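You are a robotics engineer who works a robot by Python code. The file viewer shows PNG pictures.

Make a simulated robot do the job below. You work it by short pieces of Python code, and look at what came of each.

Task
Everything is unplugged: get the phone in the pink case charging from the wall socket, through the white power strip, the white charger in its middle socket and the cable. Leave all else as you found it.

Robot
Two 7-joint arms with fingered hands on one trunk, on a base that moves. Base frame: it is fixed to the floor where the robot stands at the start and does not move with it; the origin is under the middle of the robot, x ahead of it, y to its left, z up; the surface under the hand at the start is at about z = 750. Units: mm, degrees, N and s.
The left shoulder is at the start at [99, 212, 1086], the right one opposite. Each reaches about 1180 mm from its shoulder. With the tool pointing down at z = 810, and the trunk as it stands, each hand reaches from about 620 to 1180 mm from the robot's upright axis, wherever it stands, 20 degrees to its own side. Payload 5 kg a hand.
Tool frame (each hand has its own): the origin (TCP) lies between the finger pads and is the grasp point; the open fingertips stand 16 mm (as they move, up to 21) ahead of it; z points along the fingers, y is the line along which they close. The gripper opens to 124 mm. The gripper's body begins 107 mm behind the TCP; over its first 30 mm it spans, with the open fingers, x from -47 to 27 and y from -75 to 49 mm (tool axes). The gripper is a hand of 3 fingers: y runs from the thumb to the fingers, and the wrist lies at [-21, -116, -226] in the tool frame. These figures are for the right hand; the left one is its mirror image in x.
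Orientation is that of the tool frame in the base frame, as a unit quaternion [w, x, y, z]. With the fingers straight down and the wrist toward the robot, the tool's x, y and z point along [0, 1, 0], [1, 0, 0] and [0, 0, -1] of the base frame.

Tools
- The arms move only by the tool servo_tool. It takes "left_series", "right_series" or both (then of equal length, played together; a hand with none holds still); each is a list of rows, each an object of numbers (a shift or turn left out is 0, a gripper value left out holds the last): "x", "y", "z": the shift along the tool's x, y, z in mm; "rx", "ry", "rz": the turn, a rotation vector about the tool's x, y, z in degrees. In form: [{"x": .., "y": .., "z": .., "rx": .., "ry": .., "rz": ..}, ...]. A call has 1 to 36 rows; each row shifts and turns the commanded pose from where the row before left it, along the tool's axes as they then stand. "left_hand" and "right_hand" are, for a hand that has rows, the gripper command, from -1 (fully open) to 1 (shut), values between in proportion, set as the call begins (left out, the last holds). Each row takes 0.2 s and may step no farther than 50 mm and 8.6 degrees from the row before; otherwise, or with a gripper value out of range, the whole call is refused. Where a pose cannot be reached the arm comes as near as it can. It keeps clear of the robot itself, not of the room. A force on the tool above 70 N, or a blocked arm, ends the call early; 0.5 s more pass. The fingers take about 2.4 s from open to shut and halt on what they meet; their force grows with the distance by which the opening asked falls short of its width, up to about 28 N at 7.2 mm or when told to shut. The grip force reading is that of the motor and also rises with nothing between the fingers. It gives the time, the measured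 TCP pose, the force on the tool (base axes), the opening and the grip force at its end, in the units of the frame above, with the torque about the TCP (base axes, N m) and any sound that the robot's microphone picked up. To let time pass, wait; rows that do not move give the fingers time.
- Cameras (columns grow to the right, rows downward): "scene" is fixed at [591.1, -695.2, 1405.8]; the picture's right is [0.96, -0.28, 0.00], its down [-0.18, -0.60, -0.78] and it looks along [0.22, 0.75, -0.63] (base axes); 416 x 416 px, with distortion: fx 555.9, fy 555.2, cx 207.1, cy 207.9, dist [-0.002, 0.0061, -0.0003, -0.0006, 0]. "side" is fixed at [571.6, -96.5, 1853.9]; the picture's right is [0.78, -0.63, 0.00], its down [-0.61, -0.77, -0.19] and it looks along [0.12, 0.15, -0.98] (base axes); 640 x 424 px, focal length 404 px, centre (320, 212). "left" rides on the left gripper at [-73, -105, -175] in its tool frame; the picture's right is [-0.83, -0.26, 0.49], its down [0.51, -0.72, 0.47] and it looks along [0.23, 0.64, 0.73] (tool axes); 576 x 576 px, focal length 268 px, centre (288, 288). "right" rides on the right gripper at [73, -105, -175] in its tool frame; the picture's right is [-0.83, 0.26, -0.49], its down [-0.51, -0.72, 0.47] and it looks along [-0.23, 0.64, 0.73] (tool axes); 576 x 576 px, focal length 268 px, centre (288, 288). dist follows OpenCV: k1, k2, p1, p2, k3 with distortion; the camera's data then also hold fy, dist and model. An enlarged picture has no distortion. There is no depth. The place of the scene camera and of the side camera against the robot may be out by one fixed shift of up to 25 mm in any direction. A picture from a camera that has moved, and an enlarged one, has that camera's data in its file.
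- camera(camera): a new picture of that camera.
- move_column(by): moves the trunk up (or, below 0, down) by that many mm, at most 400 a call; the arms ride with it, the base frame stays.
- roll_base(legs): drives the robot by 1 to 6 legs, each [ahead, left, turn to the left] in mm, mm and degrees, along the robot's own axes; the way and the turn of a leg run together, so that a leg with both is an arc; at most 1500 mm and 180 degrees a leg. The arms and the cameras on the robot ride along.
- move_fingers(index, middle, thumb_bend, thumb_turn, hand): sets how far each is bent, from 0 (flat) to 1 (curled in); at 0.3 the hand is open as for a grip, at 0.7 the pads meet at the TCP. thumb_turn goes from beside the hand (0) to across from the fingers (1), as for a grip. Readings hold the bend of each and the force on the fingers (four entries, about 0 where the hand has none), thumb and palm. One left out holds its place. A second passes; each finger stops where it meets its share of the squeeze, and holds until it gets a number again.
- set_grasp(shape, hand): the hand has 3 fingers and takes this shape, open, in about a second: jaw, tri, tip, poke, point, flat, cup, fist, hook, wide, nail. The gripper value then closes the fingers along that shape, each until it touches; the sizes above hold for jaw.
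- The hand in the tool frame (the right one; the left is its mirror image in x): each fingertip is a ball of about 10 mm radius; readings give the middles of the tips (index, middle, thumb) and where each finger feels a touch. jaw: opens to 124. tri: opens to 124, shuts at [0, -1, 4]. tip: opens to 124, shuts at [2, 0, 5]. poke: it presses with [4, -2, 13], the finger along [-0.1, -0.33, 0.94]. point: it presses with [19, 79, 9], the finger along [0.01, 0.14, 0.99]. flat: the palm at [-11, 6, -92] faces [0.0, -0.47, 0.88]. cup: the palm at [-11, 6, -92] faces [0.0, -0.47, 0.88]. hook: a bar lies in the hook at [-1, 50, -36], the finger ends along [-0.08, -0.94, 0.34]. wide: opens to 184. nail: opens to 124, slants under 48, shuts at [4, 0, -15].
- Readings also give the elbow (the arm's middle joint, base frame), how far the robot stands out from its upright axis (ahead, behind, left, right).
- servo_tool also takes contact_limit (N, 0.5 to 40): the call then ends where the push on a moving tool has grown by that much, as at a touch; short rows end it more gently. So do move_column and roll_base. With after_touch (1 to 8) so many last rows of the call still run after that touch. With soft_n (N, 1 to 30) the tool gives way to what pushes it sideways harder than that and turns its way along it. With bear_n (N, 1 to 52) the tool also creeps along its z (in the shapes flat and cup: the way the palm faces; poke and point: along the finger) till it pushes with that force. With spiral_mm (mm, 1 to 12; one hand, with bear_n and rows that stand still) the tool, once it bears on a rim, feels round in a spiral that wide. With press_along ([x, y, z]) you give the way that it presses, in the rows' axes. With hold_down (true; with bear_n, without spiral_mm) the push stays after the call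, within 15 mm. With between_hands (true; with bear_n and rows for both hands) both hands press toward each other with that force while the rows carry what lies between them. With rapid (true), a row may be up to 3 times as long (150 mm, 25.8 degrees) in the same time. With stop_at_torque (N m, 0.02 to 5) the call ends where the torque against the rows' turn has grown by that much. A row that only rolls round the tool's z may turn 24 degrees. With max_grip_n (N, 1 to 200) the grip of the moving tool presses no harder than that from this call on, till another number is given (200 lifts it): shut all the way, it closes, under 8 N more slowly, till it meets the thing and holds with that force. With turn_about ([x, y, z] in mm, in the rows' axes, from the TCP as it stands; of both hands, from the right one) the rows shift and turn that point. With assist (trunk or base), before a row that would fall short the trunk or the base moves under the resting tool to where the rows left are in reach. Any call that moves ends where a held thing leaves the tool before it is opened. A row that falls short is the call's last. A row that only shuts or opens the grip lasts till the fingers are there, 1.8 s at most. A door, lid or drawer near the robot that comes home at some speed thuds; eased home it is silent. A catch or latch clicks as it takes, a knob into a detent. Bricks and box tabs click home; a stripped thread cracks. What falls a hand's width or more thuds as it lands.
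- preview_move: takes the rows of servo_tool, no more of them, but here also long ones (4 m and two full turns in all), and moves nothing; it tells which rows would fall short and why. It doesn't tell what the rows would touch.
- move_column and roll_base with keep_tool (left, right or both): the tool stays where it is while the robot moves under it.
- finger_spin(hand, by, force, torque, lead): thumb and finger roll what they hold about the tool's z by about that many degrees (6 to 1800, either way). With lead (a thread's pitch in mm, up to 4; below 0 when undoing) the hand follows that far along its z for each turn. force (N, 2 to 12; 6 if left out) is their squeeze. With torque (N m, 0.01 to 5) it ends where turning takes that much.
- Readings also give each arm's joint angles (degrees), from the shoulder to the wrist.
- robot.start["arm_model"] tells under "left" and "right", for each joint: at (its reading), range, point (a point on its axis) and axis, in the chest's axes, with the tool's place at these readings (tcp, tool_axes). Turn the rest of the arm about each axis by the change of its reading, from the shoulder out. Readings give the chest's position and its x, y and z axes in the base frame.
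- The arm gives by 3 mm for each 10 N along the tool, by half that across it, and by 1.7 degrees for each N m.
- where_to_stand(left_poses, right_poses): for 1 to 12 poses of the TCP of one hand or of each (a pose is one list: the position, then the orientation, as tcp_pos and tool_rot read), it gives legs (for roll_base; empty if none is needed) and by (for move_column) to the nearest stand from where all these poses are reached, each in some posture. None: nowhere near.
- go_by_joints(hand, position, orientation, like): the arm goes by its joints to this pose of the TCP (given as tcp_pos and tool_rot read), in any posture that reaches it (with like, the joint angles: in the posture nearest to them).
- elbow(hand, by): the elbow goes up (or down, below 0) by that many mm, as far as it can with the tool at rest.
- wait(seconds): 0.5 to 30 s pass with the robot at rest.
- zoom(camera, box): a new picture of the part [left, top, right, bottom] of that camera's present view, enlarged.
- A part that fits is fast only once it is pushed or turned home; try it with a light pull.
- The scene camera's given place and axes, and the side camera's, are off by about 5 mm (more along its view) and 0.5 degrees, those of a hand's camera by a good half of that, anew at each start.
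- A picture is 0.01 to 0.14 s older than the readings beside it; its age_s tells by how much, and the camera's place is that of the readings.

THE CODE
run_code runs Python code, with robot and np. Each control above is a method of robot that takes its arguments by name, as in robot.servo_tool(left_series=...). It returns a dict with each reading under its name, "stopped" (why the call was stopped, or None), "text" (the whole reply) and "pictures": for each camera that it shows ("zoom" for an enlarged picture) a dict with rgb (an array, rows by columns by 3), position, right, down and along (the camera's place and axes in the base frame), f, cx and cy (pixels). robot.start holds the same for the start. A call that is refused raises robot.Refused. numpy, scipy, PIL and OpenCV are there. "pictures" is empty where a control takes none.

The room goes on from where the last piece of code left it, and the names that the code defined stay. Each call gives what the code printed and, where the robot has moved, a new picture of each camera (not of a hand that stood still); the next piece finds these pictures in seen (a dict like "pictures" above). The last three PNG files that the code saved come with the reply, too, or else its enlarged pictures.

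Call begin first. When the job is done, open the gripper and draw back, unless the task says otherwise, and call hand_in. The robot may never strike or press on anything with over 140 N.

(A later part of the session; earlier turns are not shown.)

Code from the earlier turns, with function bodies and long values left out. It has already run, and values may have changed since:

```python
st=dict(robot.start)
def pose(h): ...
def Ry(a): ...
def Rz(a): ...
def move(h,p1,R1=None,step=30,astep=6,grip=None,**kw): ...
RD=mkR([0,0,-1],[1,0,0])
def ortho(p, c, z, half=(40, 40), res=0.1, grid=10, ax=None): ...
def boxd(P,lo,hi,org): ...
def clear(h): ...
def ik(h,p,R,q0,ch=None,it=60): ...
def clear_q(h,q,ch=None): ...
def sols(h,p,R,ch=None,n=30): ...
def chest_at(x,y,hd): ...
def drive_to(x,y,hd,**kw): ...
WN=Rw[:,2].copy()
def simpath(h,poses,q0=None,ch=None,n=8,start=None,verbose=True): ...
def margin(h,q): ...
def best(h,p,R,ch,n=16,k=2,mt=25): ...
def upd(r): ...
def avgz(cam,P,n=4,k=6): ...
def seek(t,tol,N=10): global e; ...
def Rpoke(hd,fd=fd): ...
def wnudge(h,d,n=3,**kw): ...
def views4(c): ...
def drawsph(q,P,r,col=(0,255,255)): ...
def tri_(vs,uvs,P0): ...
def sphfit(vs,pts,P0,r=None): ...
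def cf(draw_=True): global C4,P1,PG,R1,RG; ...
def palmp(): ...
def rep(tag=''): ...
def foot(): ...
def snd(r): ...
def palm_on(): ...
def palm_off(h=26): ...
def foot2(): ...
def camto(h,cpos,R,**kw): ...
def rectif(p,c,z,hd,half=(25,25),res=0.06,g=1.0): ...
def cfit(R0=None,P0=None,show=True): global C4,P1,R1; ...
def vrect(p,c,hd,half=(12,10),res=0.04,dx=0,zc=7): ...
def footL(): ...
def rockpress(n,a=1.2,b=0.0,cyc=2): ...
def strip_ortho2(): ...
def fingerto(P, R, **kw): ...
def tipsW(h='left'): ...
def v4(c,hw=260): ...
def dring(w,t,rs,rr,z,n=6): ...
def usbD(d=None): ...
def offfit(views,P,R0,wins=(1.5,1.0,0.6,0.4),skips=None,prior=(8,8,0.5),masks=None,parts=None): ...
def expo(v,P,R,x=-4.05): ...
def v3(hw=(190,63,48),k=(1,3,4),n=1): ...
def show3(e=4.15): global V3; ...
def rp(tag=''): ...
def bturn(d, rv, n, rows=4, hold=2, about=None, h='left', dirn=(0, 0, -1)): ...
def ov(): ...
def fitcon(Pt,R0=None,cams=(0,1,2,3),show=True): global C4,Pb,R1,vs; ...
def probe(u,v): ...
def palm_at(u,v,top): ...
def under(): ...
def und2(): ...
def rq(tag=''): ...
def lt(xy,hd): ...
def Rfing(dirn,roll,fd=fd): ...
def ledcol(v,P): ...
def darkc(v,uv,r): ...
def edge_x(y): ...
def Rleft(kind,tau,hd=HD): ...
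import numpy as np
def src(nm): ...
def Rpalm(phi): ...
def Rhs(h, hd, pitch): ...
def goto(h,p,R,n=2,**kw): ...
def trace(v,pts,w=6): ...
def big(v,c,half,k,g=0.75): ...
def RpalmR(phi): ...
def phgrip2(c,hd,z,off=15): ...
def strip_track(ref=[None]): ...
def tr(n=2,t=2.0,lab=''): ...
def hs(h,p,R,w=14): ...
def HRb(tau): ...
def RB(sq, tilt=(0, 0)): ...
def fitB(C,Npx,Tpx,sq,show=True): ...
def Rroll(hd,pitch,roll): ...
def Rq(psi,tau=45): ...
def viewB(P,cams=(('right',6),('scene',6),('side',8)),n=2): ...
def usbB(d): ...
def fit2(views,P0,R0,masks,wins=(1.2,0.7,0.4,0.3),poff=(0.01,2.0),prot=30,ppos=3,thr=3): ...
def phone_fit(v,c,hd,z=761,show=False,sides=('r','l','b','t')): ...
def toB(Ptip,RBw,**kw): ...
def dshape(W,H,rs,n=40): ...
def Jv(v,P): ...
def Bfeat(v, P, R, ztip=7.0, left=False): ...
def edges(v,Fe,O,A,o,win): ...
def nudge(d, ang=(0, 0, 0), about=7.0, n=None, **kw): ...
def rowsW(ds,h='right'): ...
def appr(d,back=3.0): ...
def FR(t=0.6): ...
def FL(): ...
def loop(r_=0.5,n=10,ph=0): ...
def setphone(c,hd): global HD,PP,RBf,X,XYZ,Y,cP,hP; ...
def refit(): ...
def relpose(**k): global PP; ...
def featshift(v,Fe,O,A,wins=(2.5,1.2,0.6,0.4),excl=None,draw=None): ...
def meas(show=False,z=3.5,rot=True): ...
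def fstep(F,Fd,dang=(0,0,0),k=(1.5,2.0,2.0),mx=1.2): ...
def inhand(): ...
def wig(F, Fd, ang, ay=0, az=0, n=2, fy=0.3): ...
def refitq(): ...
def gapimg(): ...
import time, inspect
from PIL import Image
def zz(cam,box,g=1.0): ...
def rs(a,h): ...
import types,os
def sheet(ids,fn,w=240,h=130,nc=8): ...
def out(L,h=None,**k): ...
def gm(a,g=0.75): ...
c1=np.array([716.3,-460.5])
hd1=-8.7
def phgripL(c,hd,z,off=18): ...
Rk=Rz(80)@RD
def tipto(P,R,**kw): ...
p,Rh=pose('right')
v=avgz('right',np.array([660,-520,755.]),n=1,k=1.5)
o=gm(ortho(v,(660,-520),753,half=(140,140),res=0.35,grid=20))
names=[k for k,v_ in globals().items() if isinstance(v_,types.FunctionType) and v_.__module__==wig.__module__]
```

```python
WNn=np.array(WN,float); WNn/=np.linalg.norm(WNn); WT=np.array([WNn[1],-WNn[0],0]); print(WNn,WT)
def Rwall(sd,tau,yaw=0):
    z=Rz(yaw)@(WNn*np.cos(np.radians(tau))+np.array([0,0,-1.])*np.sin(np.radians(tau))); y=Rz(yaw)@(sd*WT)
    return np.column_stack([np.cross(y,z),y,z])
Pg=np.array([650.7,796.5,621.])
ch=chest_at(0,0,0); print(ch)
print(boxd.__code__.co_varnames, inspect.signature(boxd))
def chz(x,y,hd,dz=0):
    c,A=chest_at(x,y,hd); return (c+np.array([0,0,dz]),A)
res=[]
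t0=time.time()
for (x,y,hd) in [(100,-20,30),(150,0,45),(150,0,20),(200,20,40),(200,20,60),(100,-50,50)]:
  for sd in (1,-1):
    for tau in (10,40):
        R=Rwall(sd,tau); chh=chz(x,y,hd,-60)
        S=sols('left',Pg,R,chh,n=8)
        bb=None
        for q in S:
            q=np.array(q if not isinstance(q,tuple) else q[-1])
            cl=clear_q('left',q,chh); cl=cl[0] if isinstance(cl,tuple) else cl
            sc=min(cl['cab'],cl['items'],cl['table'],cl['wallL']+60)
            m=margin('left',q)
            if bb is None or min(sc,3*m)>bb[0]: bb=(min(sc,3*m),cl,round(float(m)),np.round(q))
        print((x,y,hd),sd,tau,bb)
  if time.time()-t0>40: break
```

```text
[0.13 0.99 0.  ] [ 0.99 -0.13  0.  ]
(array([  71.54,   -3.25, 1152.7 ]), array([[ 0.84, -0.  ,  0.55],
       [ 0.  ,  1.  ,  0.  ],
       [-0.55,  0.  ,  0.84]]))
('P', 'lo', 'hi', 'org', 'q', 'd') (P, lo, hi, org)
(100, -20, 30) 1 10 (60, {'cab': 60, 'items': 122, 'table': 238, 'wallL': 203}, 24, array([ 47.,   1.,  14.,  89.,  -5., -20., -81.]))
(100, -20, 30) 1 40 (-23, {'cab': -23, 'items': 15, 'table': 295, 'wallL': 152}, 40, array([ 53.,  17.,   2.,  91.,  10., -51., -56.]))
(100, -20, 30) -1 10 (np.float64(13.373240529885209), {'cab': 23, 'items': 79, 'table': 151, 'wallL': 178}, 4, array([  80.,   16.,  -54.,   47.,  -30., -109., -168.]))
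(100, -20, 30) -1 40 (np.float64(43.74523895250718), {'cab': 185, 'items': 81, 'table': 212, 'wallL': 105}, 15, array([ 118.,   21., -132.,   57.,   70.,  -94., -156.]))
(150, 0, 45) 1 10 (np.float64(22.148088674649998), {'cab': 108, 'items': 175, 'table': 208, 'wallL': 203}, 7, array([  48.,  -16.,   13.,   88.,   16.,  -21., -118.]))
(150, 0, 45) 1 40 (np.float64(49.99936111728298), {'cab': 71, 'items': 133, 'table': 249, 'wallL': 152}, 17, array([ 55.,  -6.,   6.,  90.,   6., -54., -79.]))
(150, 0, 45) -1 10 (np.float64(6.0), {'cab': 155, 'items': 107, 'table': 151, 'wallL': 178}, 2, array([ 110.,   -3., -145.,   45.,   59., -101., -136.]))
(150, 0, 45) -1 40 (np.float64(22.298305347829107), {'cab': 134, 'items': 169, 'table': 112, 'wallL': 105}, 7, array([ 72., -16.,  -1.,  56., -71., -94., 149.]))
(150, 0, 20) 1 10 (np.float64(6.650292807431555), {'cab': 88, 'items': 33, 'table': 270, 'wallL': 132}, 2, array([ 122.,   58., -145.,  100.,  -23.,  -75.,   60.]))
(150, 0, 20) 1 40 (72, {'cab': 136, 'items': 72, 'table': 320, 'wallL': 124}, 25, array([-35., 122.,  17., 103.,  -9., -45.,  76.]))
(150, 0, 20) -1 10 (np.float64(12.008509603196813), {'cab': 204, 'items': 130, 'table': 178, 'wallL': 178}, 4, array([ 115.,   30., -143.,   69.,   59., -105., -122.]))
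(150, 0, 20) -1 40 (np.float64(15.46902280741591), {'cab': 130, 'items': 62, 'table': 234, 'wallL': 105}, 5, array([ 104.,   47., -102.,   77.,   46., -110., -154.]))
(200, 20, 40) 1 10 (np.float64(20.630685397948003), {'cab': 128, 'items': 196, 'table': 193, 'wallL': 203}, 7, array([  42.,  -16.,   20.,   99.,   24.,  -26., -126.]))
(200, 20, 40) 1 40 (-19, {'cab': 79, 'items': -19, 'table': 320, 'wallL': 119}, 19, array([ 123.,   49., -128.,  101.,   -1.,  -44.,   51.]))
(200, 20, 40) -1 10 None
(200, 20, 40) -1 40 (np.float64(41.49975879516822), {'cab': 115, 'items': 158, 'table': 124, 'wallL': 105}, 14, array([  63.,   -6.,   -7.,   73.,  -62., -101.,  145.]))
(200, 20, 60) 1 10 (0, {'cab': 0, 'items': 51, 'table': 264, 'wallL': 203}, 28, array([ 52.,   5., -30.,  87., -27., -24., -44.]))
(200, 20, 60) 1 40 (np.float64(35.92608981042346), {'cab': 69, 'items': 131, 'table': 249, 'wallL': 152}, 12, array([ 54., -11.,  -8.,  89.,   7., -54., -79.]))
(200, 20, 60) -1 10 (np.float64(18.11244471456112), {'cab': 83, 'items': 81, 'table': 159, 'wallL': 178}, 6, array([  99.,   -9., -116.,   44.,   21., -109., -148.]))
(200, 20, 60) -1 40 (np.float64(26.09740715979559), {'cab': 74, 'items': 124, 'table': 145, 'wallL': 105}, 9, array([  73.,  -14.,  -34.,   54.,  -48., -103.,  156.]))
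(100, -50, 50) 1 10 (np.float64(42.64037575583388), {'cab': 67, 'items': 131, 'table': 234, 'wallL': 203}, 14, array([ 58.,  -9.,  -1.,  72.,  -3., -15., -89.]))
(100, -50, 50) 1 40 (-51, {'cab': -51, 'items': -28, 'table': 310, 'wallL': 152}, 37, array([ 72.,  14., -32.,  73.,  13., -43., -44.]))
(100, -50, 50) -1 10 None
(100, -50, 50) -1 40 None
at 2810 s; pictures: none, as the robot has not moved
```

```python
r=robot.set_grasp(shape='tri',hand='right'); upd(r)
bx,by,bh=st['robot x, y, heading']
pr=np.array([bx+560,by-330,1000.])
simpath('right',[(pr,Rz(20)@RD)])
chh=chz(150,0,25,0)
pl,Rl=pose('left')
relp=Rz(-bh)@(pl-np.array([bx,by,0])); pl2=Rz(25)@relp+np.array([150,0,0]); Rl2=Rz(25-bh)@Rl
print(pl2)
for tau in (20,30):
    Rw_=Rwall(1,tau)
    simpath('left',[(np.array([760,520,900.]),Rz(10)@RD),(np.array([660,620,800.]),Rwall(1,55)),(Pg-Rw_[:,2]*90,Rw_),(Pg,Rw_)],ch=chh,start=(pl2,Rl2))
```

```text
[ 377. -591. 1000.] [141.  87. -95. 135.  81. -66.  31.] {'cab': 993, 'items': 947, 'table': 309, 'wallL': 1337} [ -41. -953. 1157.]
[872.41 468.21 941.6 ]
[760. 520. 900.] [ 88.  49. -46. 111.  53. -81.  32.] {'cab': 104, 'items': 2, 'table': 320, 'wallL': 165} [251. 660. 970.]
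[660. 620. 800.] [ 77.  65. -55. 122.  28. -66.  14.] {'cab': 106, 'items': -65, 'table': 228, 'wallL': 159} [116. 681. 992.]
[640. 713. 652.] [ 62.  59. -64. 106. -28. -61.  25.] {'cab': -11, 'items': -65, 'table': 204, 'wallL': 166} [103. 644. 910.]
[651. 796. 621.] [ 63.  59. -63.  94. -30. -51.  30.] {'cab': -18, 'items': -65, 'table': 223, 'wallL': 177} [112. 646. 911.]
[760. 520. 900.] [ 88.  49. -46. 111.  53. -81.  32.] {'cab': 104, 'items': 2, 'table': 320, 'wallL': 165} [251. 660. 970.]
[660. 620. 800.] [ 77.  65. -55. 122.  28. -66.  14.] {'cab': 106, 'items': -65, 'table': 228, 'wallL': 159} [116. 681. 992.]
[641. 719. 666.] [ 64.  62. -61. 109. -14. -57.  23.] {'cab': 14, 'items': -65, 'table': 214, 'wallL': 165} [ 94. 657. 936.]
[651. 796. 621.] [ 64.  61. -61.  96. -16. -46.  26.] {'cab': -4, 'items': -65, 'table': 245, 'wallL': 162} [105. 653. 926.]
at 2811 s; pictures: scene, right, side
```

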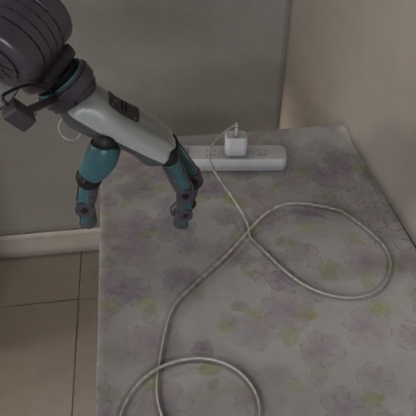

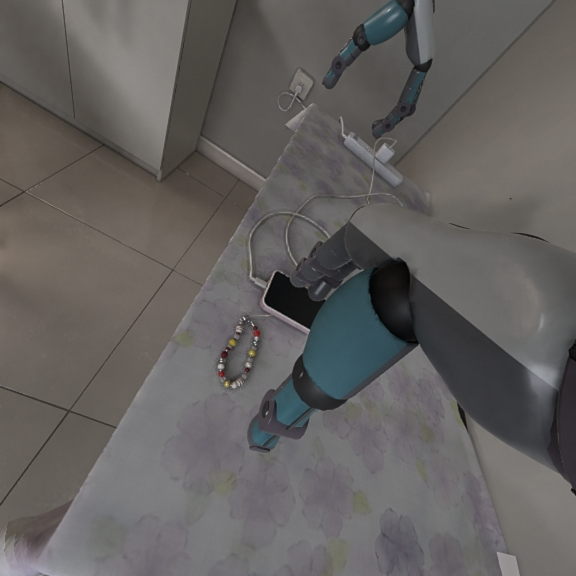

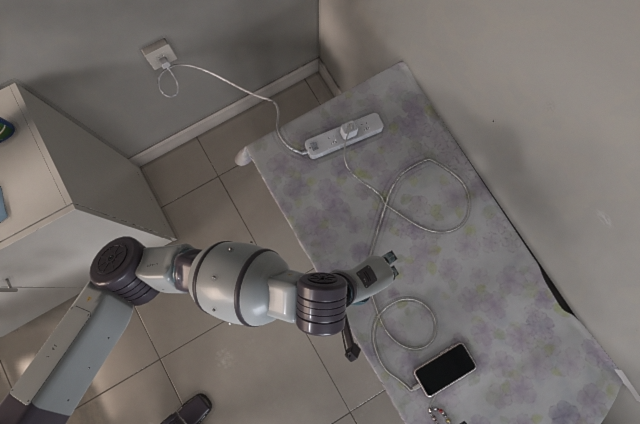

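```python
pr=np.array([bx+650,by-250,980.]); Rr=Rz(20)@RD
simpath('right',[(pr,Rr)])
q_r,_=None,None
rr=ik('right',pr,Rr,np.array([130,60,-95,110,80,-66,10.])); print(rr)
for (x,y,hd) in [(150,0,60),(180,30,70),(120,-20,70)]:
  for sd,tau in [(1,25),(-1,25)]:
    chh=chz(x,y,hd,0); print((x,y,hd),sd,tau)
    relp=Rz(-bh)@(pr-np.array([bx,by,0])); p2=Rz(hd)@relp+np.array([x,y,0]); R2=Rz(hd-bh)@Rr
    Rw_=Rwall(sd,tau)
    simpath('right',[(np.array([620,600,900.]),Rwall(sd,65)),(Pg-Rw_[:,2]*90,Rw_),(Pg,Rw_)],ch=chh,start=(p2,R2),q0=rr[0] if isinstance(rr,tuple) else rr)
```

```text
[ 467. -511.  980.] [ 141.   70. -101.  127.   74.  -62.   42.] {'cab': 993, 'items': 947, 'table': 306, 'wallL': 1322} [  88. -916. 1193.]
[132.37  70.55 -91.34 127.06  73.5  -64.58  40.86]
(150, 0, 60) 1 25
[620. 600. 900.] [ 118.   37.  -90.  117.   45. -108.  150.] {'cab': 348, 'items': 300, 'table': 279, 'wallL': 225} [ 805.  190. 1107.]
[640. 716. 659.] [ 77.  28. -78.  92. -22. -77. 170.] {'cab': 221, 'items': 289, 'table': -12, 'wallL': 226} [705. 140. 832.]
[651. 796. 621.] [ 78.  19. -74.  73. -25. -67. 170.] {'cab': 220, 'items': 290, 'table': -11, 'wallL': 146} [650. 197. 816.]
(150, 0, 60) -1 25
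[620. 600. 900.] [119.  51. -88. 101. 115. -54. -80.] {'cab': 497, 'items': 471, 'table': 284, 'wallL': 268} [ 846.   83. 1119.]
[640. 716. 659.] [  78.   40.  -65.   83.  123.  -24. -146.] {'cab': 452, 'items': 520, 'table': -5, 'wallL': 270} [765.  77. 875.]
[651. 796. 621.] [  79.   27.  -61.   63.  125.  -32. -156.] {'cab': 438, 'items': 508, 'table': -7, 'wallL': 189} [710. 160. 850.]
(180, 30, 70) 1 25
[620. 600. 900.] [ 118.   50.  -91.  128.   48. -113.  157.] {'cab': 348, 'items': 300, 'table': 284, 'wallL': 225} [ 848.  240. 1111.]
[640. 716. 659.] [ 67.  39. -68. 102. -26. -83. 170.] {'cab': 221, 'items': 289, 'table': -30, 'wallL': 226} [746. 162. 819.]
[651. 796. 621.] [ 69.  30. -66.  86. -27. -75. 170.] {'cab': 220, 'items': 290, 'table': -32, 'wallL': 146} [702. 215. 801.]
(180, 30, 70) -1 25
[620. 600. 900.] [121.  68. -91. 114. 112. -50. -74.] {'cab': 465, 'items': 422, 'table': 286, 'wallL': 268} [ 889.   98. 1134.]
[640. 716. 659.] [  69.   54.  -61.   95.  127.  -15. -147.] {'cab': 452, 'items': 484, 'table': 10, 'wallL': 270} [826.  94. 904.]
[651. 796. 621.] [  71.   43.  -58.   79.  128.  -22. -153.] {'cab': 451, 'items': 484, 'table': 5, 'wallL': 189} [782. 165. 862.]
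(120, -20, 70) 1 25
[620. 600. 900.] [ 119.   51.  -91.  119.   46. -106.  149.] {'cab': 348, 'items': 300, 'table': 283, 'wallL': 225} [ 793.  178. 1117.]
[640. 716. 659.] [ 71.  38. -67.  94. -22. -75. 170.] {'cab': 221, 'items': 289, 'table': -5, 'wallL': 226} [693. 135. 836.]
[651. 796. 621.] [ 73.  29. -65.  76. -25. -66. 170.] {'cab': 220, 'items': 290, 'table': -5, 'wallL': 146} [641. 195. 818.]
(120, -20, 70) -1 25
[620. 600. 900.] [120.  64. -89. 101. 118. -54. -83.] {'cab': 436, 'items': 382, 'table': 286, 'wallL': 268} [ 824.   78. 1127.]
[640. 716. 659.] [  74.   51.  -61.   83.  136.  -23. -156.] {'cab': 452, 'items': 502, 'table': 6, 'wallL': 270} [758.  84. 903.]
[651. 796. 621.] [  77.   39.  -59.   64.  137.  -31. -162.] {'cab': 436, 'items': 490, 'table': 5, 'wallL': 189} [708. 167. 873.]
at 2811 s; pictures: none, as the robot has not moved
```

```python
for (x,y,hd) in [(120,0,60),(100,30,50),(150,60,60)]:
  for sd,tau in [(-1,45),(-1,55),(1,50)]:
    chh=chz(x,y,hd,0); print((x,y,hd),sd,tau)
    relp=Rz(-bh)@(pr-np.array([bx,by,0])); p2=Rz(hd)@relp+np.array([x,y,0]); R2=Rz(hd-bh)@Rr
    Rw_=Rwall(sd,tau)
    simpath('right',[(np.array([620,600,900.]),Rwall(sd,65)),(Pg-Rw_[:,2]*90,Rw_),(Pg,Rw_)],ch=chh,start=(p2,R2),q0=rr)
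```

```text
(120, 0, 60) -1 45
[620. 600. 900.] [119.  52. -87.  98. 117. -56. -83.] {'cab': 482, 'items': 447, 'table': 284, 'wallL': 268} [ 818.   76. 1117.]
[642. 733. 685.] [  96.   38.  -80.   75.  118.  -36. -119.] {'cab': 455, 'items': 515, 'table': 100, 'wallL': 201} [761. 145. 965.]
[651. 796. 621.] [  93.   26.  -76.   55.  123.  -41. -132.] {'cab': 432, 'items': 488, 'table': 81, 'wallL': 138} [700. 217. 926.]
(120, 0, 60) -1 55
[620. 600. 900.] [119.  52. -87.  98. 117. -56. -83.] {'cab': 482, 'items': 447, 'table': 284, 'wallL': 268} [ 818.   76. 1117.]
[644. 745. 695.] [ 102.   34.  -84.   69.  118.  -45. -111.] {'cab': 459, 'items': 508, 'table': 144, 'wallL': 157} [751. 188. 992.]
[651. 796. 621.] [  98.   23.  -80.   48.  122.  -49. -124.] {'cab': 428, 'items': 474, 'table': 118, 'wallL': 105} [688. 252. 951.]
(120, 0, 60) 1 50
[620. 600. 900.] [ 119.   40.  -90.  116.   45. -106.  147.] {'cab': 348, 'items': 300, 'table': 280, 'wallL': 225} [ 785.  171. 1110.]
[643. 739. 690.] [104.  28. -98.  89.  19. -81. 160.] {'cab': 225, 'items': 288, 'table': 128, 'wallL': 132} [722. 233. 990.]
[651. 796. 621.] [100.  19. -99.  71.  18. -72. 159.] {'cab': 219, 'items': 289, 'table': 115, 'wallL': 75} [670. 275. 956.]
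(100, 30, 50) -1 45
[620. 600. 900.] [118.  41. -86.  94. 117. -59. -87.] {'cab': 503, 'items': 487, 'table': 280, 'wallL': 268} [ 787.   71. 1108.]
[642. 733. 685.] [  97.   28.  -79.   70.  117.  -42. -122.] {'cab': 450, 'items': 508, 'table': 91, 'wallL': 201} [722. 141. 949.]
[651. 796. 621.] [  94.   15.  -75.   47.  121.  -47. -136.] {'cab': 414, 'items': 468, 'table': 77, 'wallL': 138} [657. 222. 920.]
(100, 30, 50) -1 55
[620. 600. 900.] [118.  41. -86.  94. 117. -59. -87.] {'cab': 503, 'items': 487, 'table': 280, 'wallL': 268} [ 787.   71. 1108.]
[644. 745. 695.] [ 102.   23.  -83.   63.  117.  -50. -114.] {'cab': 451, 'items': 497, 'table': 135, 'wallL': 157} [713. 186. 980.]
[651. 796. 621.] [  98.   11.  -80.   39.  120.  -54. -128.] {'cab': 408, 'items': 447, 'table': 116, 'wallL': 105} [641. 261. 947.]
(100, 30, 50) 1 50
[620. 600. 900.] [ 119.   31.  -90.  113.   44. -103.  144.] {'cab': 348, 'items': 300, 'table': 279, 'wallL': 225} [ 761.  151. 1107.]
[643. 739. 690.] [104.  19. -99.  86.  18. -79. 156.] {'cab': 225, 'items': 288, 'table': 123, 'wallL': 132} [695. 215. 981.]
[651. 796. 621.] [ 100.   11. -100.   68.   17.  -70.  155.] {'cab': 219, 'items': 289, 'table': 112, 'wallL': 75} [641. 261. 948.]
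(150, 60, 60) -1 45
[620. 600. 900.] [120.  58. -89. 109. 114. -53. -78.] {'cab': 488, 'items': 458, 'table': 286, 'wallL': 268} [ 857.   87. 1125.]
[642. 733. 685.] [  96.   45.  -85.   88.  115.  -30. -113.] {'cab': 455, 'items': 478, 'table': 111, 'wallL': 201} [815. 156. 981.]
[651. 796. 621.] [  92.   35.  -80.   71.  120.  -34. -124.] {'cab': 450, 'items': 475, 'table': 87, 'wallL': 138} [769. 217. 932.]
(150, 60, 60) -1 55
[620. 600. 900.] [120.  58. -89. 109. 114. -53. -78.] {'cab': 488, 'items': 458, 'table': 286, 'wallL': 268} [ 857.   87. 1125.]
[644. 745. 695.] [ 102.   41.  -88.   83.  115.  -39. -104.] {'cab': 459, 'items': 478, 'table': 153, 'wallL': 157} [ 809.  196. 1005.]
[651. 796. 621.] [  97.   32.  -85.   67.  119.  -41. -115.] {'cab': 450, 'items': 472, 'table': 124, 'wallL': 105} [765. 249. 956.]
(150, 60, 60) 1 50
[620. 600. 900.] [ 118.   42.  -91.  125.   46. -110.  153.] {'cab': 348, 'items': 300, 'table': 280, 'wallL': 225} [ 824.  210. 1108.]
[643. 739. 690.] [ 104.   32. -101.  100.   18.  -87.  164.] {'cab': 225, 'items': 288, 'table': 135, 'wallL': 132} [770. 266. 991.]
[651. 796. 621.] [ 100.   24. -101.   84.   16.  -79.  164.] {'cab': 219, 'items': 289, 'table': 123, 'wallL': 75} [727. 305. 957.]
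at 2811 s; pictures: none, as the robot has not moved
```

```python
pl,Rl=pose('left')
for (x,y,hd) in [(170,0,10),(190,20,25),(180,-60,25),(190,-40,40)]:
  for sd,tau in [(1,50),(-1,50)]:
    chh=chz(x,y,hd,0); print((x,y,hd),sd,tau)
    relp=Rz(-bh)@(pl-np.array([bx,by,0])); p2=Rz(hd)@relp+np.array([x,y,0]); R2=Rz(hd-bh)@Rl
    Rw_=Rwall(sd,tau)
    simpath('left',[(np.array([740,600,900.]),Rz(90*(sd<0))@RD),(np.array([660,680,820.]),Rwall(sd,65)),(Pg-Rw_[:,2]*90,Rw_),(Pg,Rw_)],ch=chh,start=(p2,R2))
```

```text
(170, 0, 10) 1 50
[740. 600. 900.] [ 68.  86. -34. 113.  77. -56.  18.] {'cab': 164, 'items': 23, 'table': 277, 'wallL': 133} [ 188.  699. 1116.]
[660. 680. 820.] [ 59. 100. -47. 120.  45. -38.  26.] {'cab': 252, 'items': 64, 'table': 310, 'wallL': 137} [ 132.  688. 1204.]
[643. 739. 690.] [ 56.  92. -60. 113.   5. -40.  46.] {'cab': 143, 'items': 45, 'table': 280, 'wallL': 142} [ 157.  696. 1134.]
[651. 796. 621.] [ 54.  86. -61. 100.  -1. -32.  49.] {'cab': 99, 'items': 10, 'table': 289, 'wallL': 108} [ 175.  695. 1086.]
(170, 0, 10) -1 50
  fail at 0.75 toward [740. 600. 900.] [  89.05   52.71  -45.45  113.1    38.64 -113.     82.72]
(190, 20, 25) 1 50
[740. 600. 900.] [ 83.  59. -41. 111.  66. -73.  15.] {'cab': 117, 'items': -34, 'table': 343, 'wallL': 131} [209. 701. 992.]
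[660. 680. 820.] [ 71.  73. -44. 120.  46. -59.   7.] {'cab': 129, 'items': -64, 'table': 310, 'wallL': 131} [ 100.  704. 1025.]
[643. 739. 690.] [ 59.  70. -48. 113.  15. -48.  15.] {'cab': 67, 'items': -65, 'table': 280, 'wallL': 143} [ 86. 688. 982.]
[651. 796. 621.] [ 58.  66. -50. 100.  14. -38.  13.] {'cab': 28, 'items': -65, 'table': 289, 'wallL': 117} [101. 680. 953.]
(190, 20, 25) -1 50
[740. 600. 900.] [ 114.   50.  -81.  110.   53. -113.  116.] {'cab': 153, 'items': 85, 'table': 327, 'wallL': 116} [ 332.  699. 1096.]
  fail at 0.625 toward [660. 680. 820.] [ 130.35   47.57 -108.59  105.94   68.3  -113.    165.37]
(180, -60, 25) 1 50
[740. 600. 900.] [ 84.  60. -39. 101.  71. -71.   5.] {'cab': 124, 'items': -32, 'table': 307, 'wallL': 164} [200. 623. 998.]
[660. 680. 820.] [ 72.  72. -42. 109.  53. -54.  -4.] {'cab': 135, 'items': -59, 'table': 310, 'wallL': 165} [  92.  625. 1027.]
[643. 739. 690.] [ 59.  69. -45. 103.  24. -41.   5.] {'cab': 68, 'items': -65, 'table': 280, 'wallL': 177} [ 81. 609. 980.]
[651. 796. 621.] [ 61.  64. -47.  89.  24. -31.   0.] {'cab': 29, 'items': -65, 'table': 289, 'wallL': 122} [107. 600. 948.]
(180, -60, 25) -1 50
  fail at 0.875 toward [740. 600. 900.] [  92.66   42.78  -48.    103.4    32.55 -112.64   80.08]
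(190, -40, 40) 1 50
[740. 600. 900.] [ 93.  39. -48.  96.  65. -76.   3.] {'cab': 102, 'items': -25, 'table': 365, 'wallL': 166} [210. 614. 968.]
[660. 680. 820.] [ 85.  51. -52. 105.  49. -63.  -9.] {'cab': 91, 'items': -65, 'table': 310, 'wallL': 167} [ 99. 618. 957.]
[643. 739. 690.] [ 74.  50. -55.  99.  25. -47.  -7.] {'cab': 28, 'items': -65, 'table': 280, 'wallL': 179} [ 71. 591. 907.]
[651. 796. 621.] [ 74.  47. -57.  85.  27. -36. -12.] {'cab': -1, 'items': -65, 'table': 289, 'wallL': 122} [ 95. 584. 891.]
(190, -40, 40) -1 50
  fail at 0.875 toward [740. 600. 900.] [  97.42   27.88  -54.08   97.42   29.45 -111.91   77.93]
at 2811 s; pictures: none, as the robot has not moved
```

```python
move('right',pr,Rr,step=25,astep=6)
print(st['right_tcp_pos'],st['right_joint angles'],st['right_elbow'])
plt_=np.array([bx+600,by+130,1000.]); Rlt=Rz(-25)@Ry(-35)@RD
simpath('left',[(plt_,Rlt)])
move('left',plt_,Rlt,step=25,astep=5)
print(st['left_tcp_pos'],st['left_joint angles'],st['left_elbow'])
r=robot.elbow(hand='left',by=-200); upd(r)
print(r['text'][:300]); print(st['left_tcp_pos'],st['left_joint angles'],st['left_elbow'],st['stands out'])
```

```text
[467.4, -509.8, 977.4] [137.6, 70.6, -98.7, 127.4, 72.4, -61.7, 42.1] [88.3, -915.1, 1191.5]
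  fail at 0.875 toward [ 416.7 -130.6 1000. ] [ 79.37  55.88 -41.45 138.42  35.49 -70.73  49.94]
MISS left 33.1 5.0
[448.6, -133.2, 991.7] [73.6, 60.5, -38.2, 143.9, 31.5, -64.5, 51.1] [98.9, 354.0, 970.9]
clock: 2819.7
left_tcp_pos: [448.9, -133.1, 992.2]
left_tool_rot: [0.22, 0.804, 0.534, 0.141]
left_ft_force: [-0.1, -0.4, 1.4]
left_moment: [0.01, 0.0, -0.01]
left_width: 93.4
left_gripper_force: 0.1
left_shape: tri
left_bend: [0.4, 0.4, 0.39, 0.99]
left_finger forces: [0.0, 0.0, 0.0, 0.0, 0.0, 0.0]
[448.9, -133.1, 992.2] [54.7, 29.6, -9.0, 143.8, 32.5, -83.7, 19.7] [95.2, 178.2, 776.3] [751.0, 286.0, 527.0, 734.0]
at 2820 s; pictures: scene, right, left, side
```

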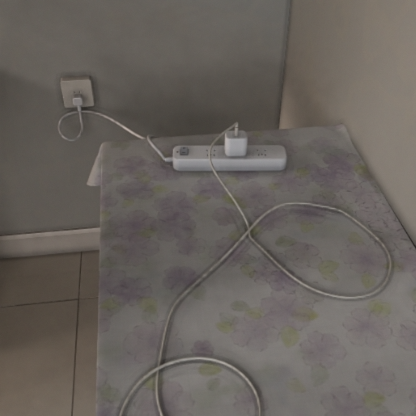

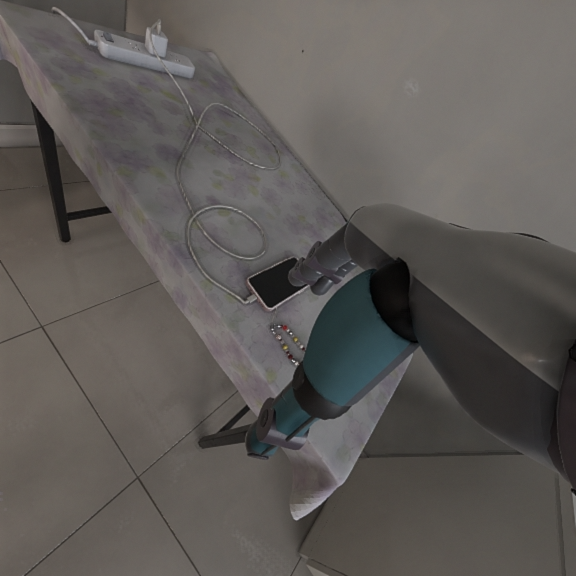

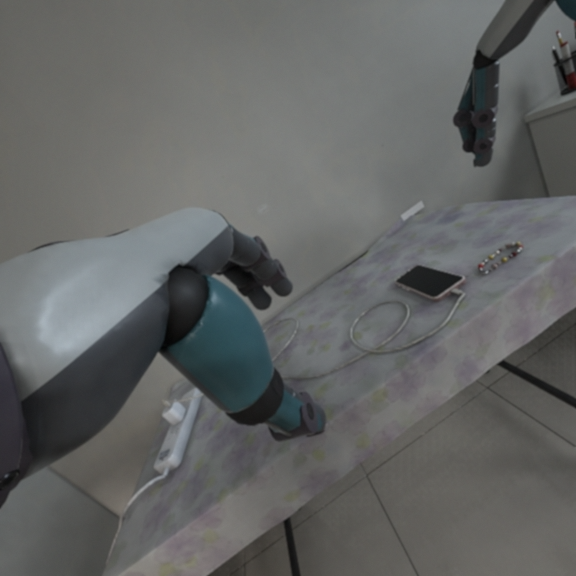

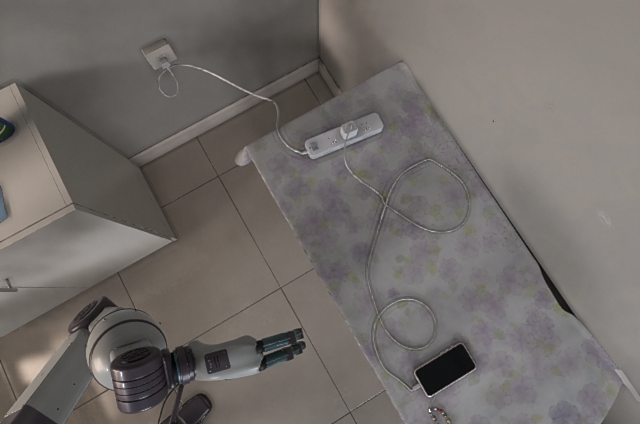

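```python
r=robot.elbow(hand='left',by=-100); upd(r)
print(st['left_tcp_pos'],st['left_joint angles'],st['left_elbow'],st['stands out'])
pl,Rl=pose('left'); bx,by,bh=st['robot x, y, heading']
for (x,y,hd) in [(150,0,25),(130,0,35),(150,-30,30)]:
  for sd,tau in [(1,20),(1,35)]:
    chh=chz(x,y,hd,0); print((x,y,hd),sd,tau)
    relp=Rz(-bh)@(pl-np.array([bx,by,0])); p2=Rz(hd)@relp+np.array([x,y,0]); R2=Rz(hd-bh)@Rl
    Rw_=Rwall(sd,tau)
    simpath('left',[(p2,R2),(np.array([640,620,950.]),Rwall(sd,35,-20)),(np.array([640,700,800.]),Rwall(sd,35)),(Pg-Rw_[:,2]*90,Rw_),(Pg,Rw_)],ch=chh,start=(p2,R2))
```

```text
[448.8, -133.2, 992.0] [53.3, 6.4, 1.9, 143.8, 27.0, -96.2, -1.8] [101.8, 3.7, 714.5] [751.0, 287.0, 350.0, 734.0]
(150, 0, 25) 1 20
  fail at 0.125 toward [665.   388.01 992.  ] [ 53.3   6.4   1.9 143.8  27.  -96.2  -1.8]
(150, 0, 25) 1 35
  fail at 0.125 toward [665.   388.01 992.  ] [ 53.3   6.4   1.9 143.8  27.  -96.2  -1.8]
(130, 0, 35) 1 20
  fail at 0.125 toward [569.8  471.55 992.  ] [ 53.3   6.4   1.9 143.8  27.  -96.2  -1.8]
(130, 0, 35) 1 35
  fail at 0.125 toward [569.8  471.55 992.  ] [ 53.3   6.4   1.9 143.8  27.  -96.2  -1.8]
(150, -30, 30) 1 20
  fail at 0.125 toward [629.22 401.42 992.  ] [ 53.3   6.4   1.9 143.8  27.  -96.2  -1.8]
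(150, -30, 30) 1 35
  fail at 0.125 toward [629.22 401.42 992.  ] [ 53.3   6.4   1.9 143.8  27.  -96.2  -1.8]
at 2823 s; pictures: scene, side
```

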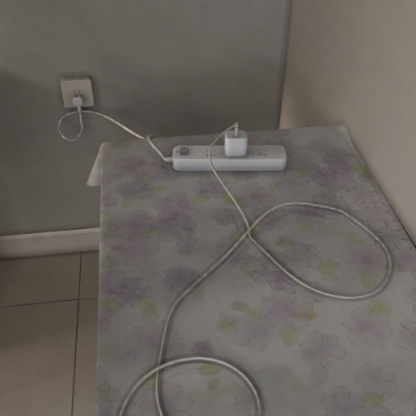

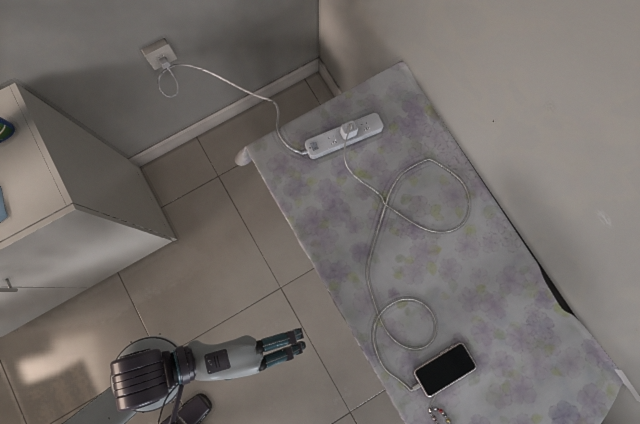

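```python
q0=np.array(st['left_joint angles']); q0[3]=135
for (x,y,hd) in [(150,0,25),(130,0,35),(150,-30,30)]:
  for sd,tau in [(1,20),(1,35)]:
    chh=chz(x,y,hd,0); print((x,y,hd),sd,tau)
    relp=Rz(-bh)@(pl+[60,0,0]-np.array([bx,by,0])); p2=Rz(hd)@relp+np.array([x,y,0]); R2=Rz(hd-bh)@Rl
    Rw_=Rwall(sd,tau)
    simpath('left',[(p2,R2),(np.array([660,620,950.]),Rwall(sd,35,-20)),(np.array([650,700,800.]),Rwall(sd,35)),(Pg-Rw_[:,2]*90,Rw_),(Pg,Rw_)],ch=chh,start=(p2,R2),q0=q0)
```

```text
(150, 0, 25) 1 20
[719. 414. 992.] [ 57.   6.   1. 136.  26. -92.  -4.] {'cab': 94, 'items': 145, 'table': 239, 'wallL': 379} [323. 370. 727.]
[660. 620. 950.] [ 51.  37.  -1. 131.  29. -78. -46.] {'cab': -65, 'items': -63, 'table': 255, 'wallL': 269} [157. 549. 792.]
[650. 700. 800.] [ 41.  28.  -1. 119.   3. -67. -38.] {'cab': -65, 'items': -65, 'table': 247, 'wallL': 261} [131. 470. 734.]
[640. 713. 652.] [ 30.  20.  -2. 106. -24. -37. -33.] {'cab': -41, 'items': -25, 'table': 215, 'wallL': 265} [ 84. 378. 695.]
[651. 796. 621.] [ 35.  24.  -1.  94. -20. -30. -32.] {'cab': -42, 'items': -1, 'table': 223, 'wallL': 198} [107. 423. 711.]
(150, 0, 25) 1 35
[719. 414. 992.] [ 57.   6.   1. 136.  26. -92.  -4.] {'cab': 94, 'items': 145, 'table': 239, 'wallL': 379} [323. 370. 727.]
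[660. 620. 950.] [ 51.  37.  -1. 131.  29. -78. -46.] {'cab': -65, 'items': -63, 'table': 255, 'wallL': 269} [157. 549. 792.]
[650. 700. 800.] [ 41.  28.  -1. 119.   3. -67. -38.] {'cab': -65, 'items': -65, 'table': 247, 'wallL': 261} [131. 470. 734.]
[641. 723. 673.] [ 34.  26.  -1. 109.  -1. -50. -37.] {'cab': -47, 'items': -30, 'table': 244, 'wallL': 239} [ 93. 435. 718.]
[651. 796. 621.] [ 38.  29.  -1.  95.   3. -40. -38.] {'cab': -56, 'items': -34, 'table': 261, 'wallL': 166} [109. 464. 731.]
(130, 0, 35) 1 20
[619. 506. 992.] [ 57.   6.   1. 136.  26. -92.  -4.] {'cab': 32, 'items': 72, 'table': 328, 'wallL': 337} [236. 395. 727.]
[660. 620. 950.] [ 63.  29. -17. 124.  26. -77. -47.] {'cab': -65, 'items': -65, 'table': 329, 'wallL': 271} [152. 542. 797.]
[650. 700. 800.] [ 53.  24. -17. 112.   1. -66. -37.] {'cab': -65, 'items': -65, 'table': 247, 'wallL': 261} [125. 476. 743.]
[640. 713. 652.] [ 41.  19. -18.  99. -26. -39. -29.] {'cab': -48, 'items': -31, 'table': 215, 'wallL': 265} [ 77. 397. 701.]
[651. 796. 621.] [ 47.  21. -17.  87. -24. -30. -28.] {'cab': -52, 'items': -13, 'table': 223, 'wallL': 198} [101. 436. 718.]
(130, 0, 35) 1 35
[619. 506. 992.] [ 57.   6.   1. 136.  26. -92.  -4.] {'cab': 32, 'items': 72, 'table': 328, 'wallL': 337} [236. 395. 727.]
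[660. 620. 950.] [ 63.  29. -17. 124.  26. -77. -47.] {'cab': -65, 'items': -65, 'table': 329, 'wallL': 271} [152. 542. 797.]
[650. 700. 800.] [ 53.  24. -17. 112.   1. -66. -37.] {'cab': -65, 'items': -65, 'table': 247, 'wallL': 261} [125. 476. 743.]
[641. 723. 673.] [ 46.  23. -17. 102.  -3. -51. -35.] {'cab': -54, 'items': -36, 'table': 244, 'wallL': 239} [ 88. 446. 723.]
[651. 796. 621.] [ 50.  25. -17.  88.   1. -40. -36.] {'cab': -56, 'items': -40, 'table': 261, 'wallL': 166} [105. 471. 738.]
(150, -30, 30) 1 20
[681. 432. 992.] [ 57.   6.   1. 136.  26. -92.  -4.] {'cab': 89, 'items': 138, 'table': 266, 'wallL': 385} [290. 354. 727.]
[660. 620. 950.] [ 57.  35.  -7. 126.  30. -76. -49.] {'cab': -65, 'items': -65, 'table': 279, 'wallL': 278} [151. 522. 797.]
[650. 700. 800.] [ 47.  27.  -6. 114.   5. -65. -40.] {'cab': -65, 'items': -65, 'table': 247, 'wallL': 261} [133. 448. 740.]
[640. 713. 652.] [ 36.  20.  -6. 101. -21. -35. -36.] {'cab': -29, 'items': -5, 'table': 215, 'wallL': 265} [ 90. 359. 697.]
[651. 796. 621.] [ 42.  23.  -6.  88. -17. -27. -35.] {'cab': -27, 'items': 16, 'table': 223, 'wallL': 198} [116. 405. 716.]
(150, -30, 30) 1 35
[681. 432. 992.] [ 57.   6.   1. 136.  26. -92.  -4.] {'cab': 89, 'items': 138, 'table': 266, 'wallL': 385} [290. 354. 727.]
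[660. 620. 950.] [ 57.  35.  -7. 126.  30. -76. -49.] {'cab': -65, 'items': -65, 'table': 279, 'wallL': 278} [151. 522. 797.]
[650. 700. 800.] [ 47.  27.  -6. 114.   5. -65. -40.] {'cab': -65, 'items': -65, 'table': 247, 'wallL': 261} [133. 448. 740.]
[641. 723. 673.] [ 41.  25.  -6. 104.   2. -49. -39.] {'cab': -33, 'items': -10, 'table': 244, 'wallL': 239} [ 99. 415. 722.]
[651. 796. 621.] [ 45.  28.  -7.  89.   6. -38. -42.] {'cab': -49, 'items': -17, 'table': 261, 'wallL': 166} [117. 444. 737.]
at 2823 s; pictures: none, as the robot has not moved
```

```python
drive_to(-183,-260,50)
print(clear('left'),clear('right'))
drive_to(40,-90,50)
print(clear('left'),clear('right'),st['stands out'])
```

```text
base [-183.7, -260.1, 50.9] None []
{'cab': 309, 'items': 265, 'table': 701, 'wallL': 652} {'cab': 575, 'items': 511, 'table': 378, 'wallL': 839}
base [38.3, -91.2, 50.3] None []
{'cab': 121, 'items': 60, 'table': 526, 'wallL': 450} {'cab': 545, 'items': 504, 'table': 361, 'wallL': 643} [751.0, 286.0, 350.0, 733.0]
at 2831 s; pictures: scene, right, left, side
```

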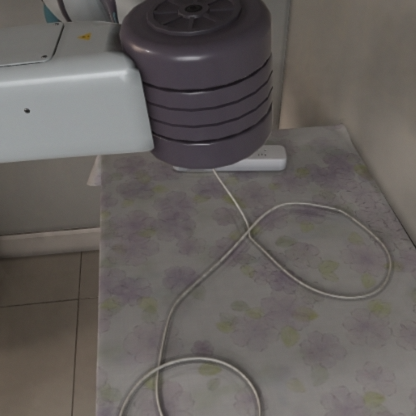

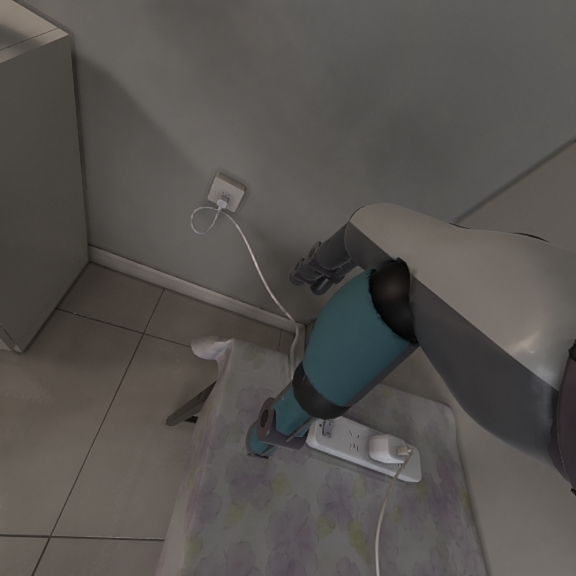

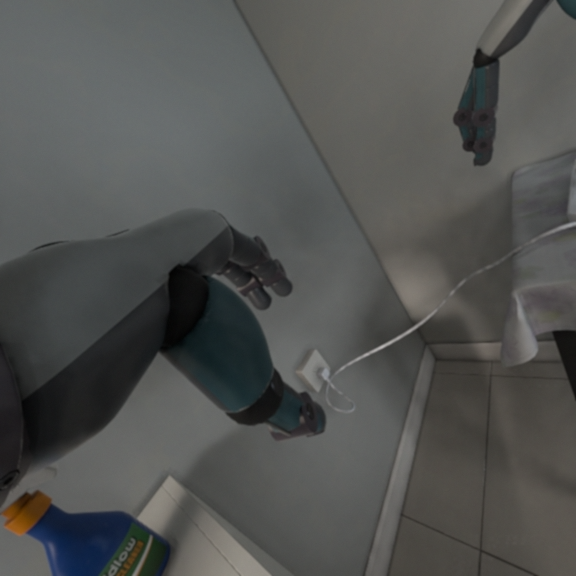

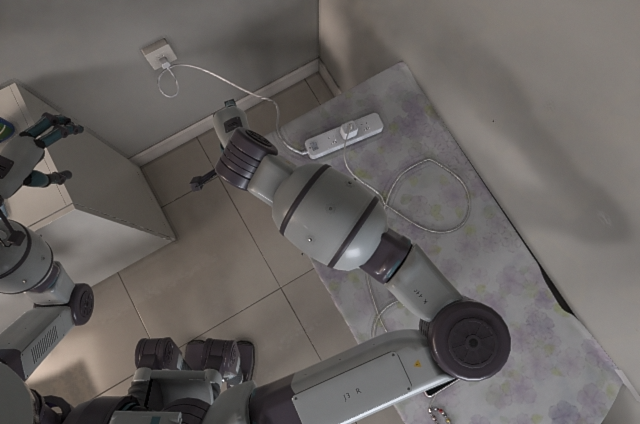

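```python
drive_to(135,-25,50)
print(clear('left'),clear('right'),st['left_elbow'])
r=robot.set_grasp(shape='tip',hand='right'); upd(r)
r=robot.servo_tool(right_series=[{}]*3,right_hand=0.3); upd(r); print(st['right_width'])
tau=52; Rw_=Rwall(-1,tau)
simpath('right',[(np.array([660,560,920.]),Rwall(-1,75,-10)),(np.array([645,680,820.]),Rwall(-1,58)),(Pg-Rw_[:,2]*90,Rw_),(Pg,Rw_)])
A_=robot.camera(camera='left')['pictures']['left']; B_=robot.camera(camera='side')['pictures']['side']; C_=robot.camera(camera='right')['pictures']['right']
out([A_,B_,C_])
```

```text
base [140.2, -24.1, 50.4] None []
{'cab': 51, 'items': 8, 'table': 445, 'wallL': 373} {'cab': 574, 'items': 546, 'table': 352, 'wallL': 563} [116.6, 364.5, 713.6]
44.3
[660. 560. 920.] [123.  37. -90.  89. 119. -61. -73.] {'cab': 550, 'items': 540, 'table': 311, 'wallL': 284} [ 816.   50. 1146.]
[645. 680. 820.] [111.  27. -86.  75. 116. -52. -99.] {'cab': 493, 'items': 532, 'table': 222, 'wallL': 211} [ 777.  124. 1060.]
[643. 742. 692.] [ 101.   18.  -83.   58.  117.  -47. -117.] {'cab': 453, 'items': 510, 'table': 126, 'wallL': 171} [720. 173. 976.]
[651. 796. 621.] [  98.    2.  -78.   27.  122.  -54. -135.] {'cab': 400, 'items': 456, 'table': 112, 'wallL': 115} [621. 260. 952.]
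at 2838 s; pictures: scene, right, left, side, v354.png
```

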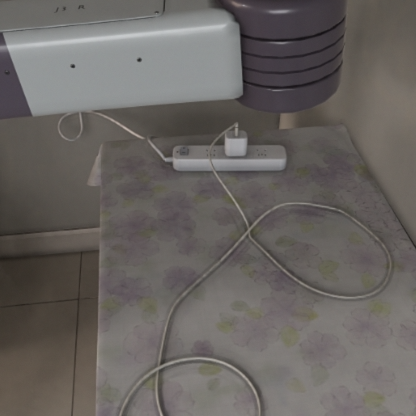

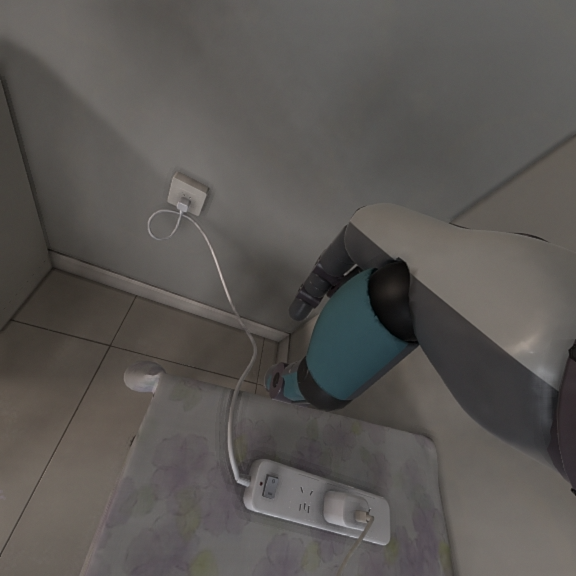

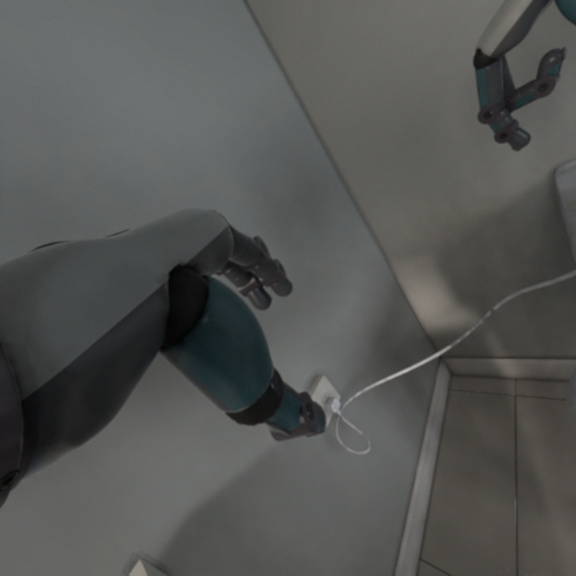

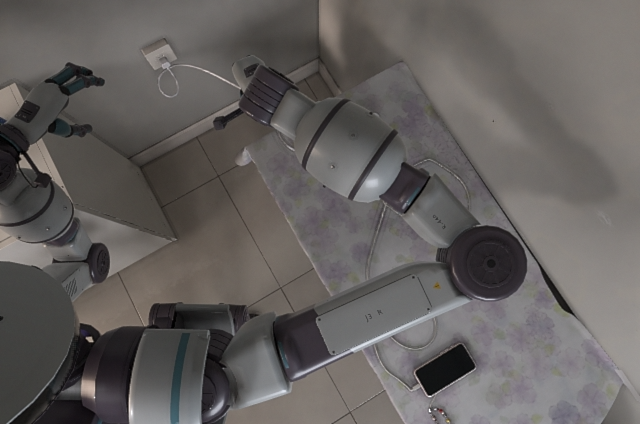

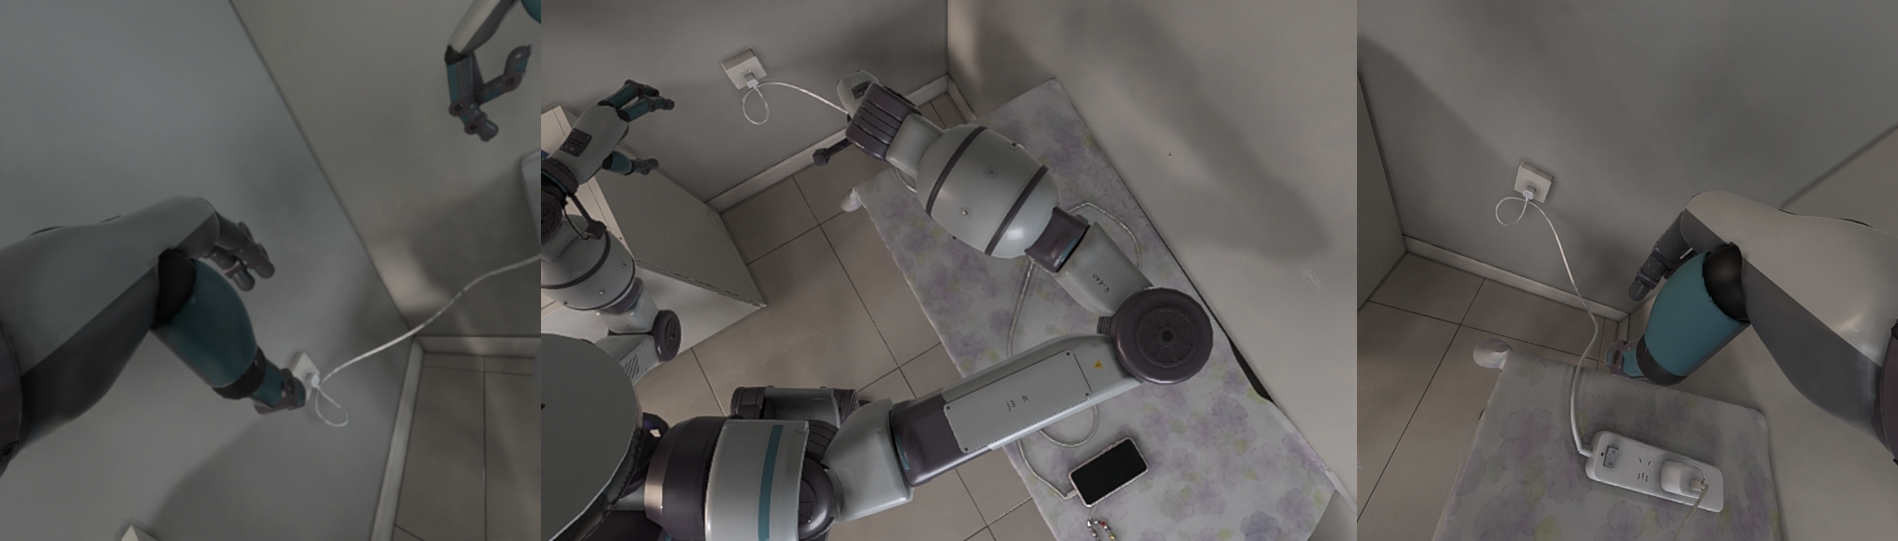

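```python
def rayd(p,uv):
    d=np.array(p['along'])+np.array(p['right'])*(uv[0]-p['cx'])/p['f']+np.array(p['down'])*(uv[1]-p['cy'])/p['f']; return np.array(p['position'],float),d/np.linalg.norm(d)
def tri2(p,uv,q,uw):
    o1,d1=rayd(p,uv);o2,d2=rayd(q,uw)
    t=np.linalg.lstsq(np.column_stack([d1,-d2]),o2-o1,rcond=None)[0]
    a,b=o1+t[0]*d1,o2+t[1]*d2; return (a+b)/2,np.linalg.norm(a-b)
Lp=np.array([[343,406],[360,392],[390,377],[420,364],[445,350],[465,335],[490,312],[510,297],[540,285],[574,273.]])
Lp=np.vstack([np.linspace(Lp[i],Lp[i+1],10,endpoint=False) for i in range(len(Lp)-1)])
Rp=[(192,220),(205,235),(215,258),(224,285),(235,310),(250,335),(254,355),(240,380),(231,415)]
cord=[]
for uv in Rp:
    e=[tri2(C_,uv,A_,w) for w in Lp]; k=int(np.argmin([x[1] for x in e])); cord.append(e[k][0]); print(uv,np.round(e[k][0]),round(e[k][1],1))
drive_to(180,-10,50)
print(clear('left'),clear('right'),st['left_elbow'])
simpath('right',[(np.array([660,560,920.]),Rwall(-1,75,-10)),(np.array([645,680,820.]),Rwall(-1,58)),(Pg-Rw_[:,2]*90,Rw_),(Pg,Rw_)])
print('cam',Pg+Rw_@np.array([73,-105,-175]),'wrist',Pg+Rw_@np.array([-21,-116,-226]))
```

```text
(192, 220) [682. 805. 574.] 1.4
(205, 235) [724. 776. 566.] 0.1
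(215, 258) [758. 699. 576.] 0.3
(224, 285) [789. 619. 584.] 0.6
(235, 310) [814. 541. 610.] 0.8
(250, 335) [839. 468. 651.] 0.4
(254, 355) [830. 408. 698.] 1.2
(240, 380) [789. 350. 744.] 0.2
(231, 415) [787. 319. 740.] 39.5
base [167.5, -11.0, 50.2] stopped in leg 1: the robot was blocked (left forearm on something outside, ahead, 0.80 m up); the commanded pose is now the measured one []
{'cab': 36, 'items': 15, 'table': 424, 'wallL': 360} {'cab': 591, 'items': 567, 'table': 350, 'wallL': 552} [145.4, 379.1, 715.1]
[660. 560. 920.] [123.  38. -91.  94. 117. -59. -69.] {'cab': 554, 'items': 553, 'table': 311, 'wallL': 284} [ 845.   54. 1150.]
[645. 680. 820.] [112.  28. -87.  80. 114. -49. -95.] {'cab': 493, 'items': 532, 'table': 224, 'wallL': 211} [ 808.  127. 1063.]
[643. 742. 692.] [ 101.   19.  -85.   64.  115.  -43. -112.] {'cab': 458, 'items': 521, 'table': 127, 'wallL': 171} [754. 172. 976.]
[651. 796. 621.] [  97.    5.  -80.   38.  119.  -49. -128.] {'cab': 421, 'items': 487, 'table': 107, 'wallL': 115} [671. 245. 944.]
cam [733.23 618.94 713.96] wrist [749.71 659.82 812.02]
at 2840 s; hardest press of base, trunk or arm so far: 37 N; pictures: scene, right, left, side
```

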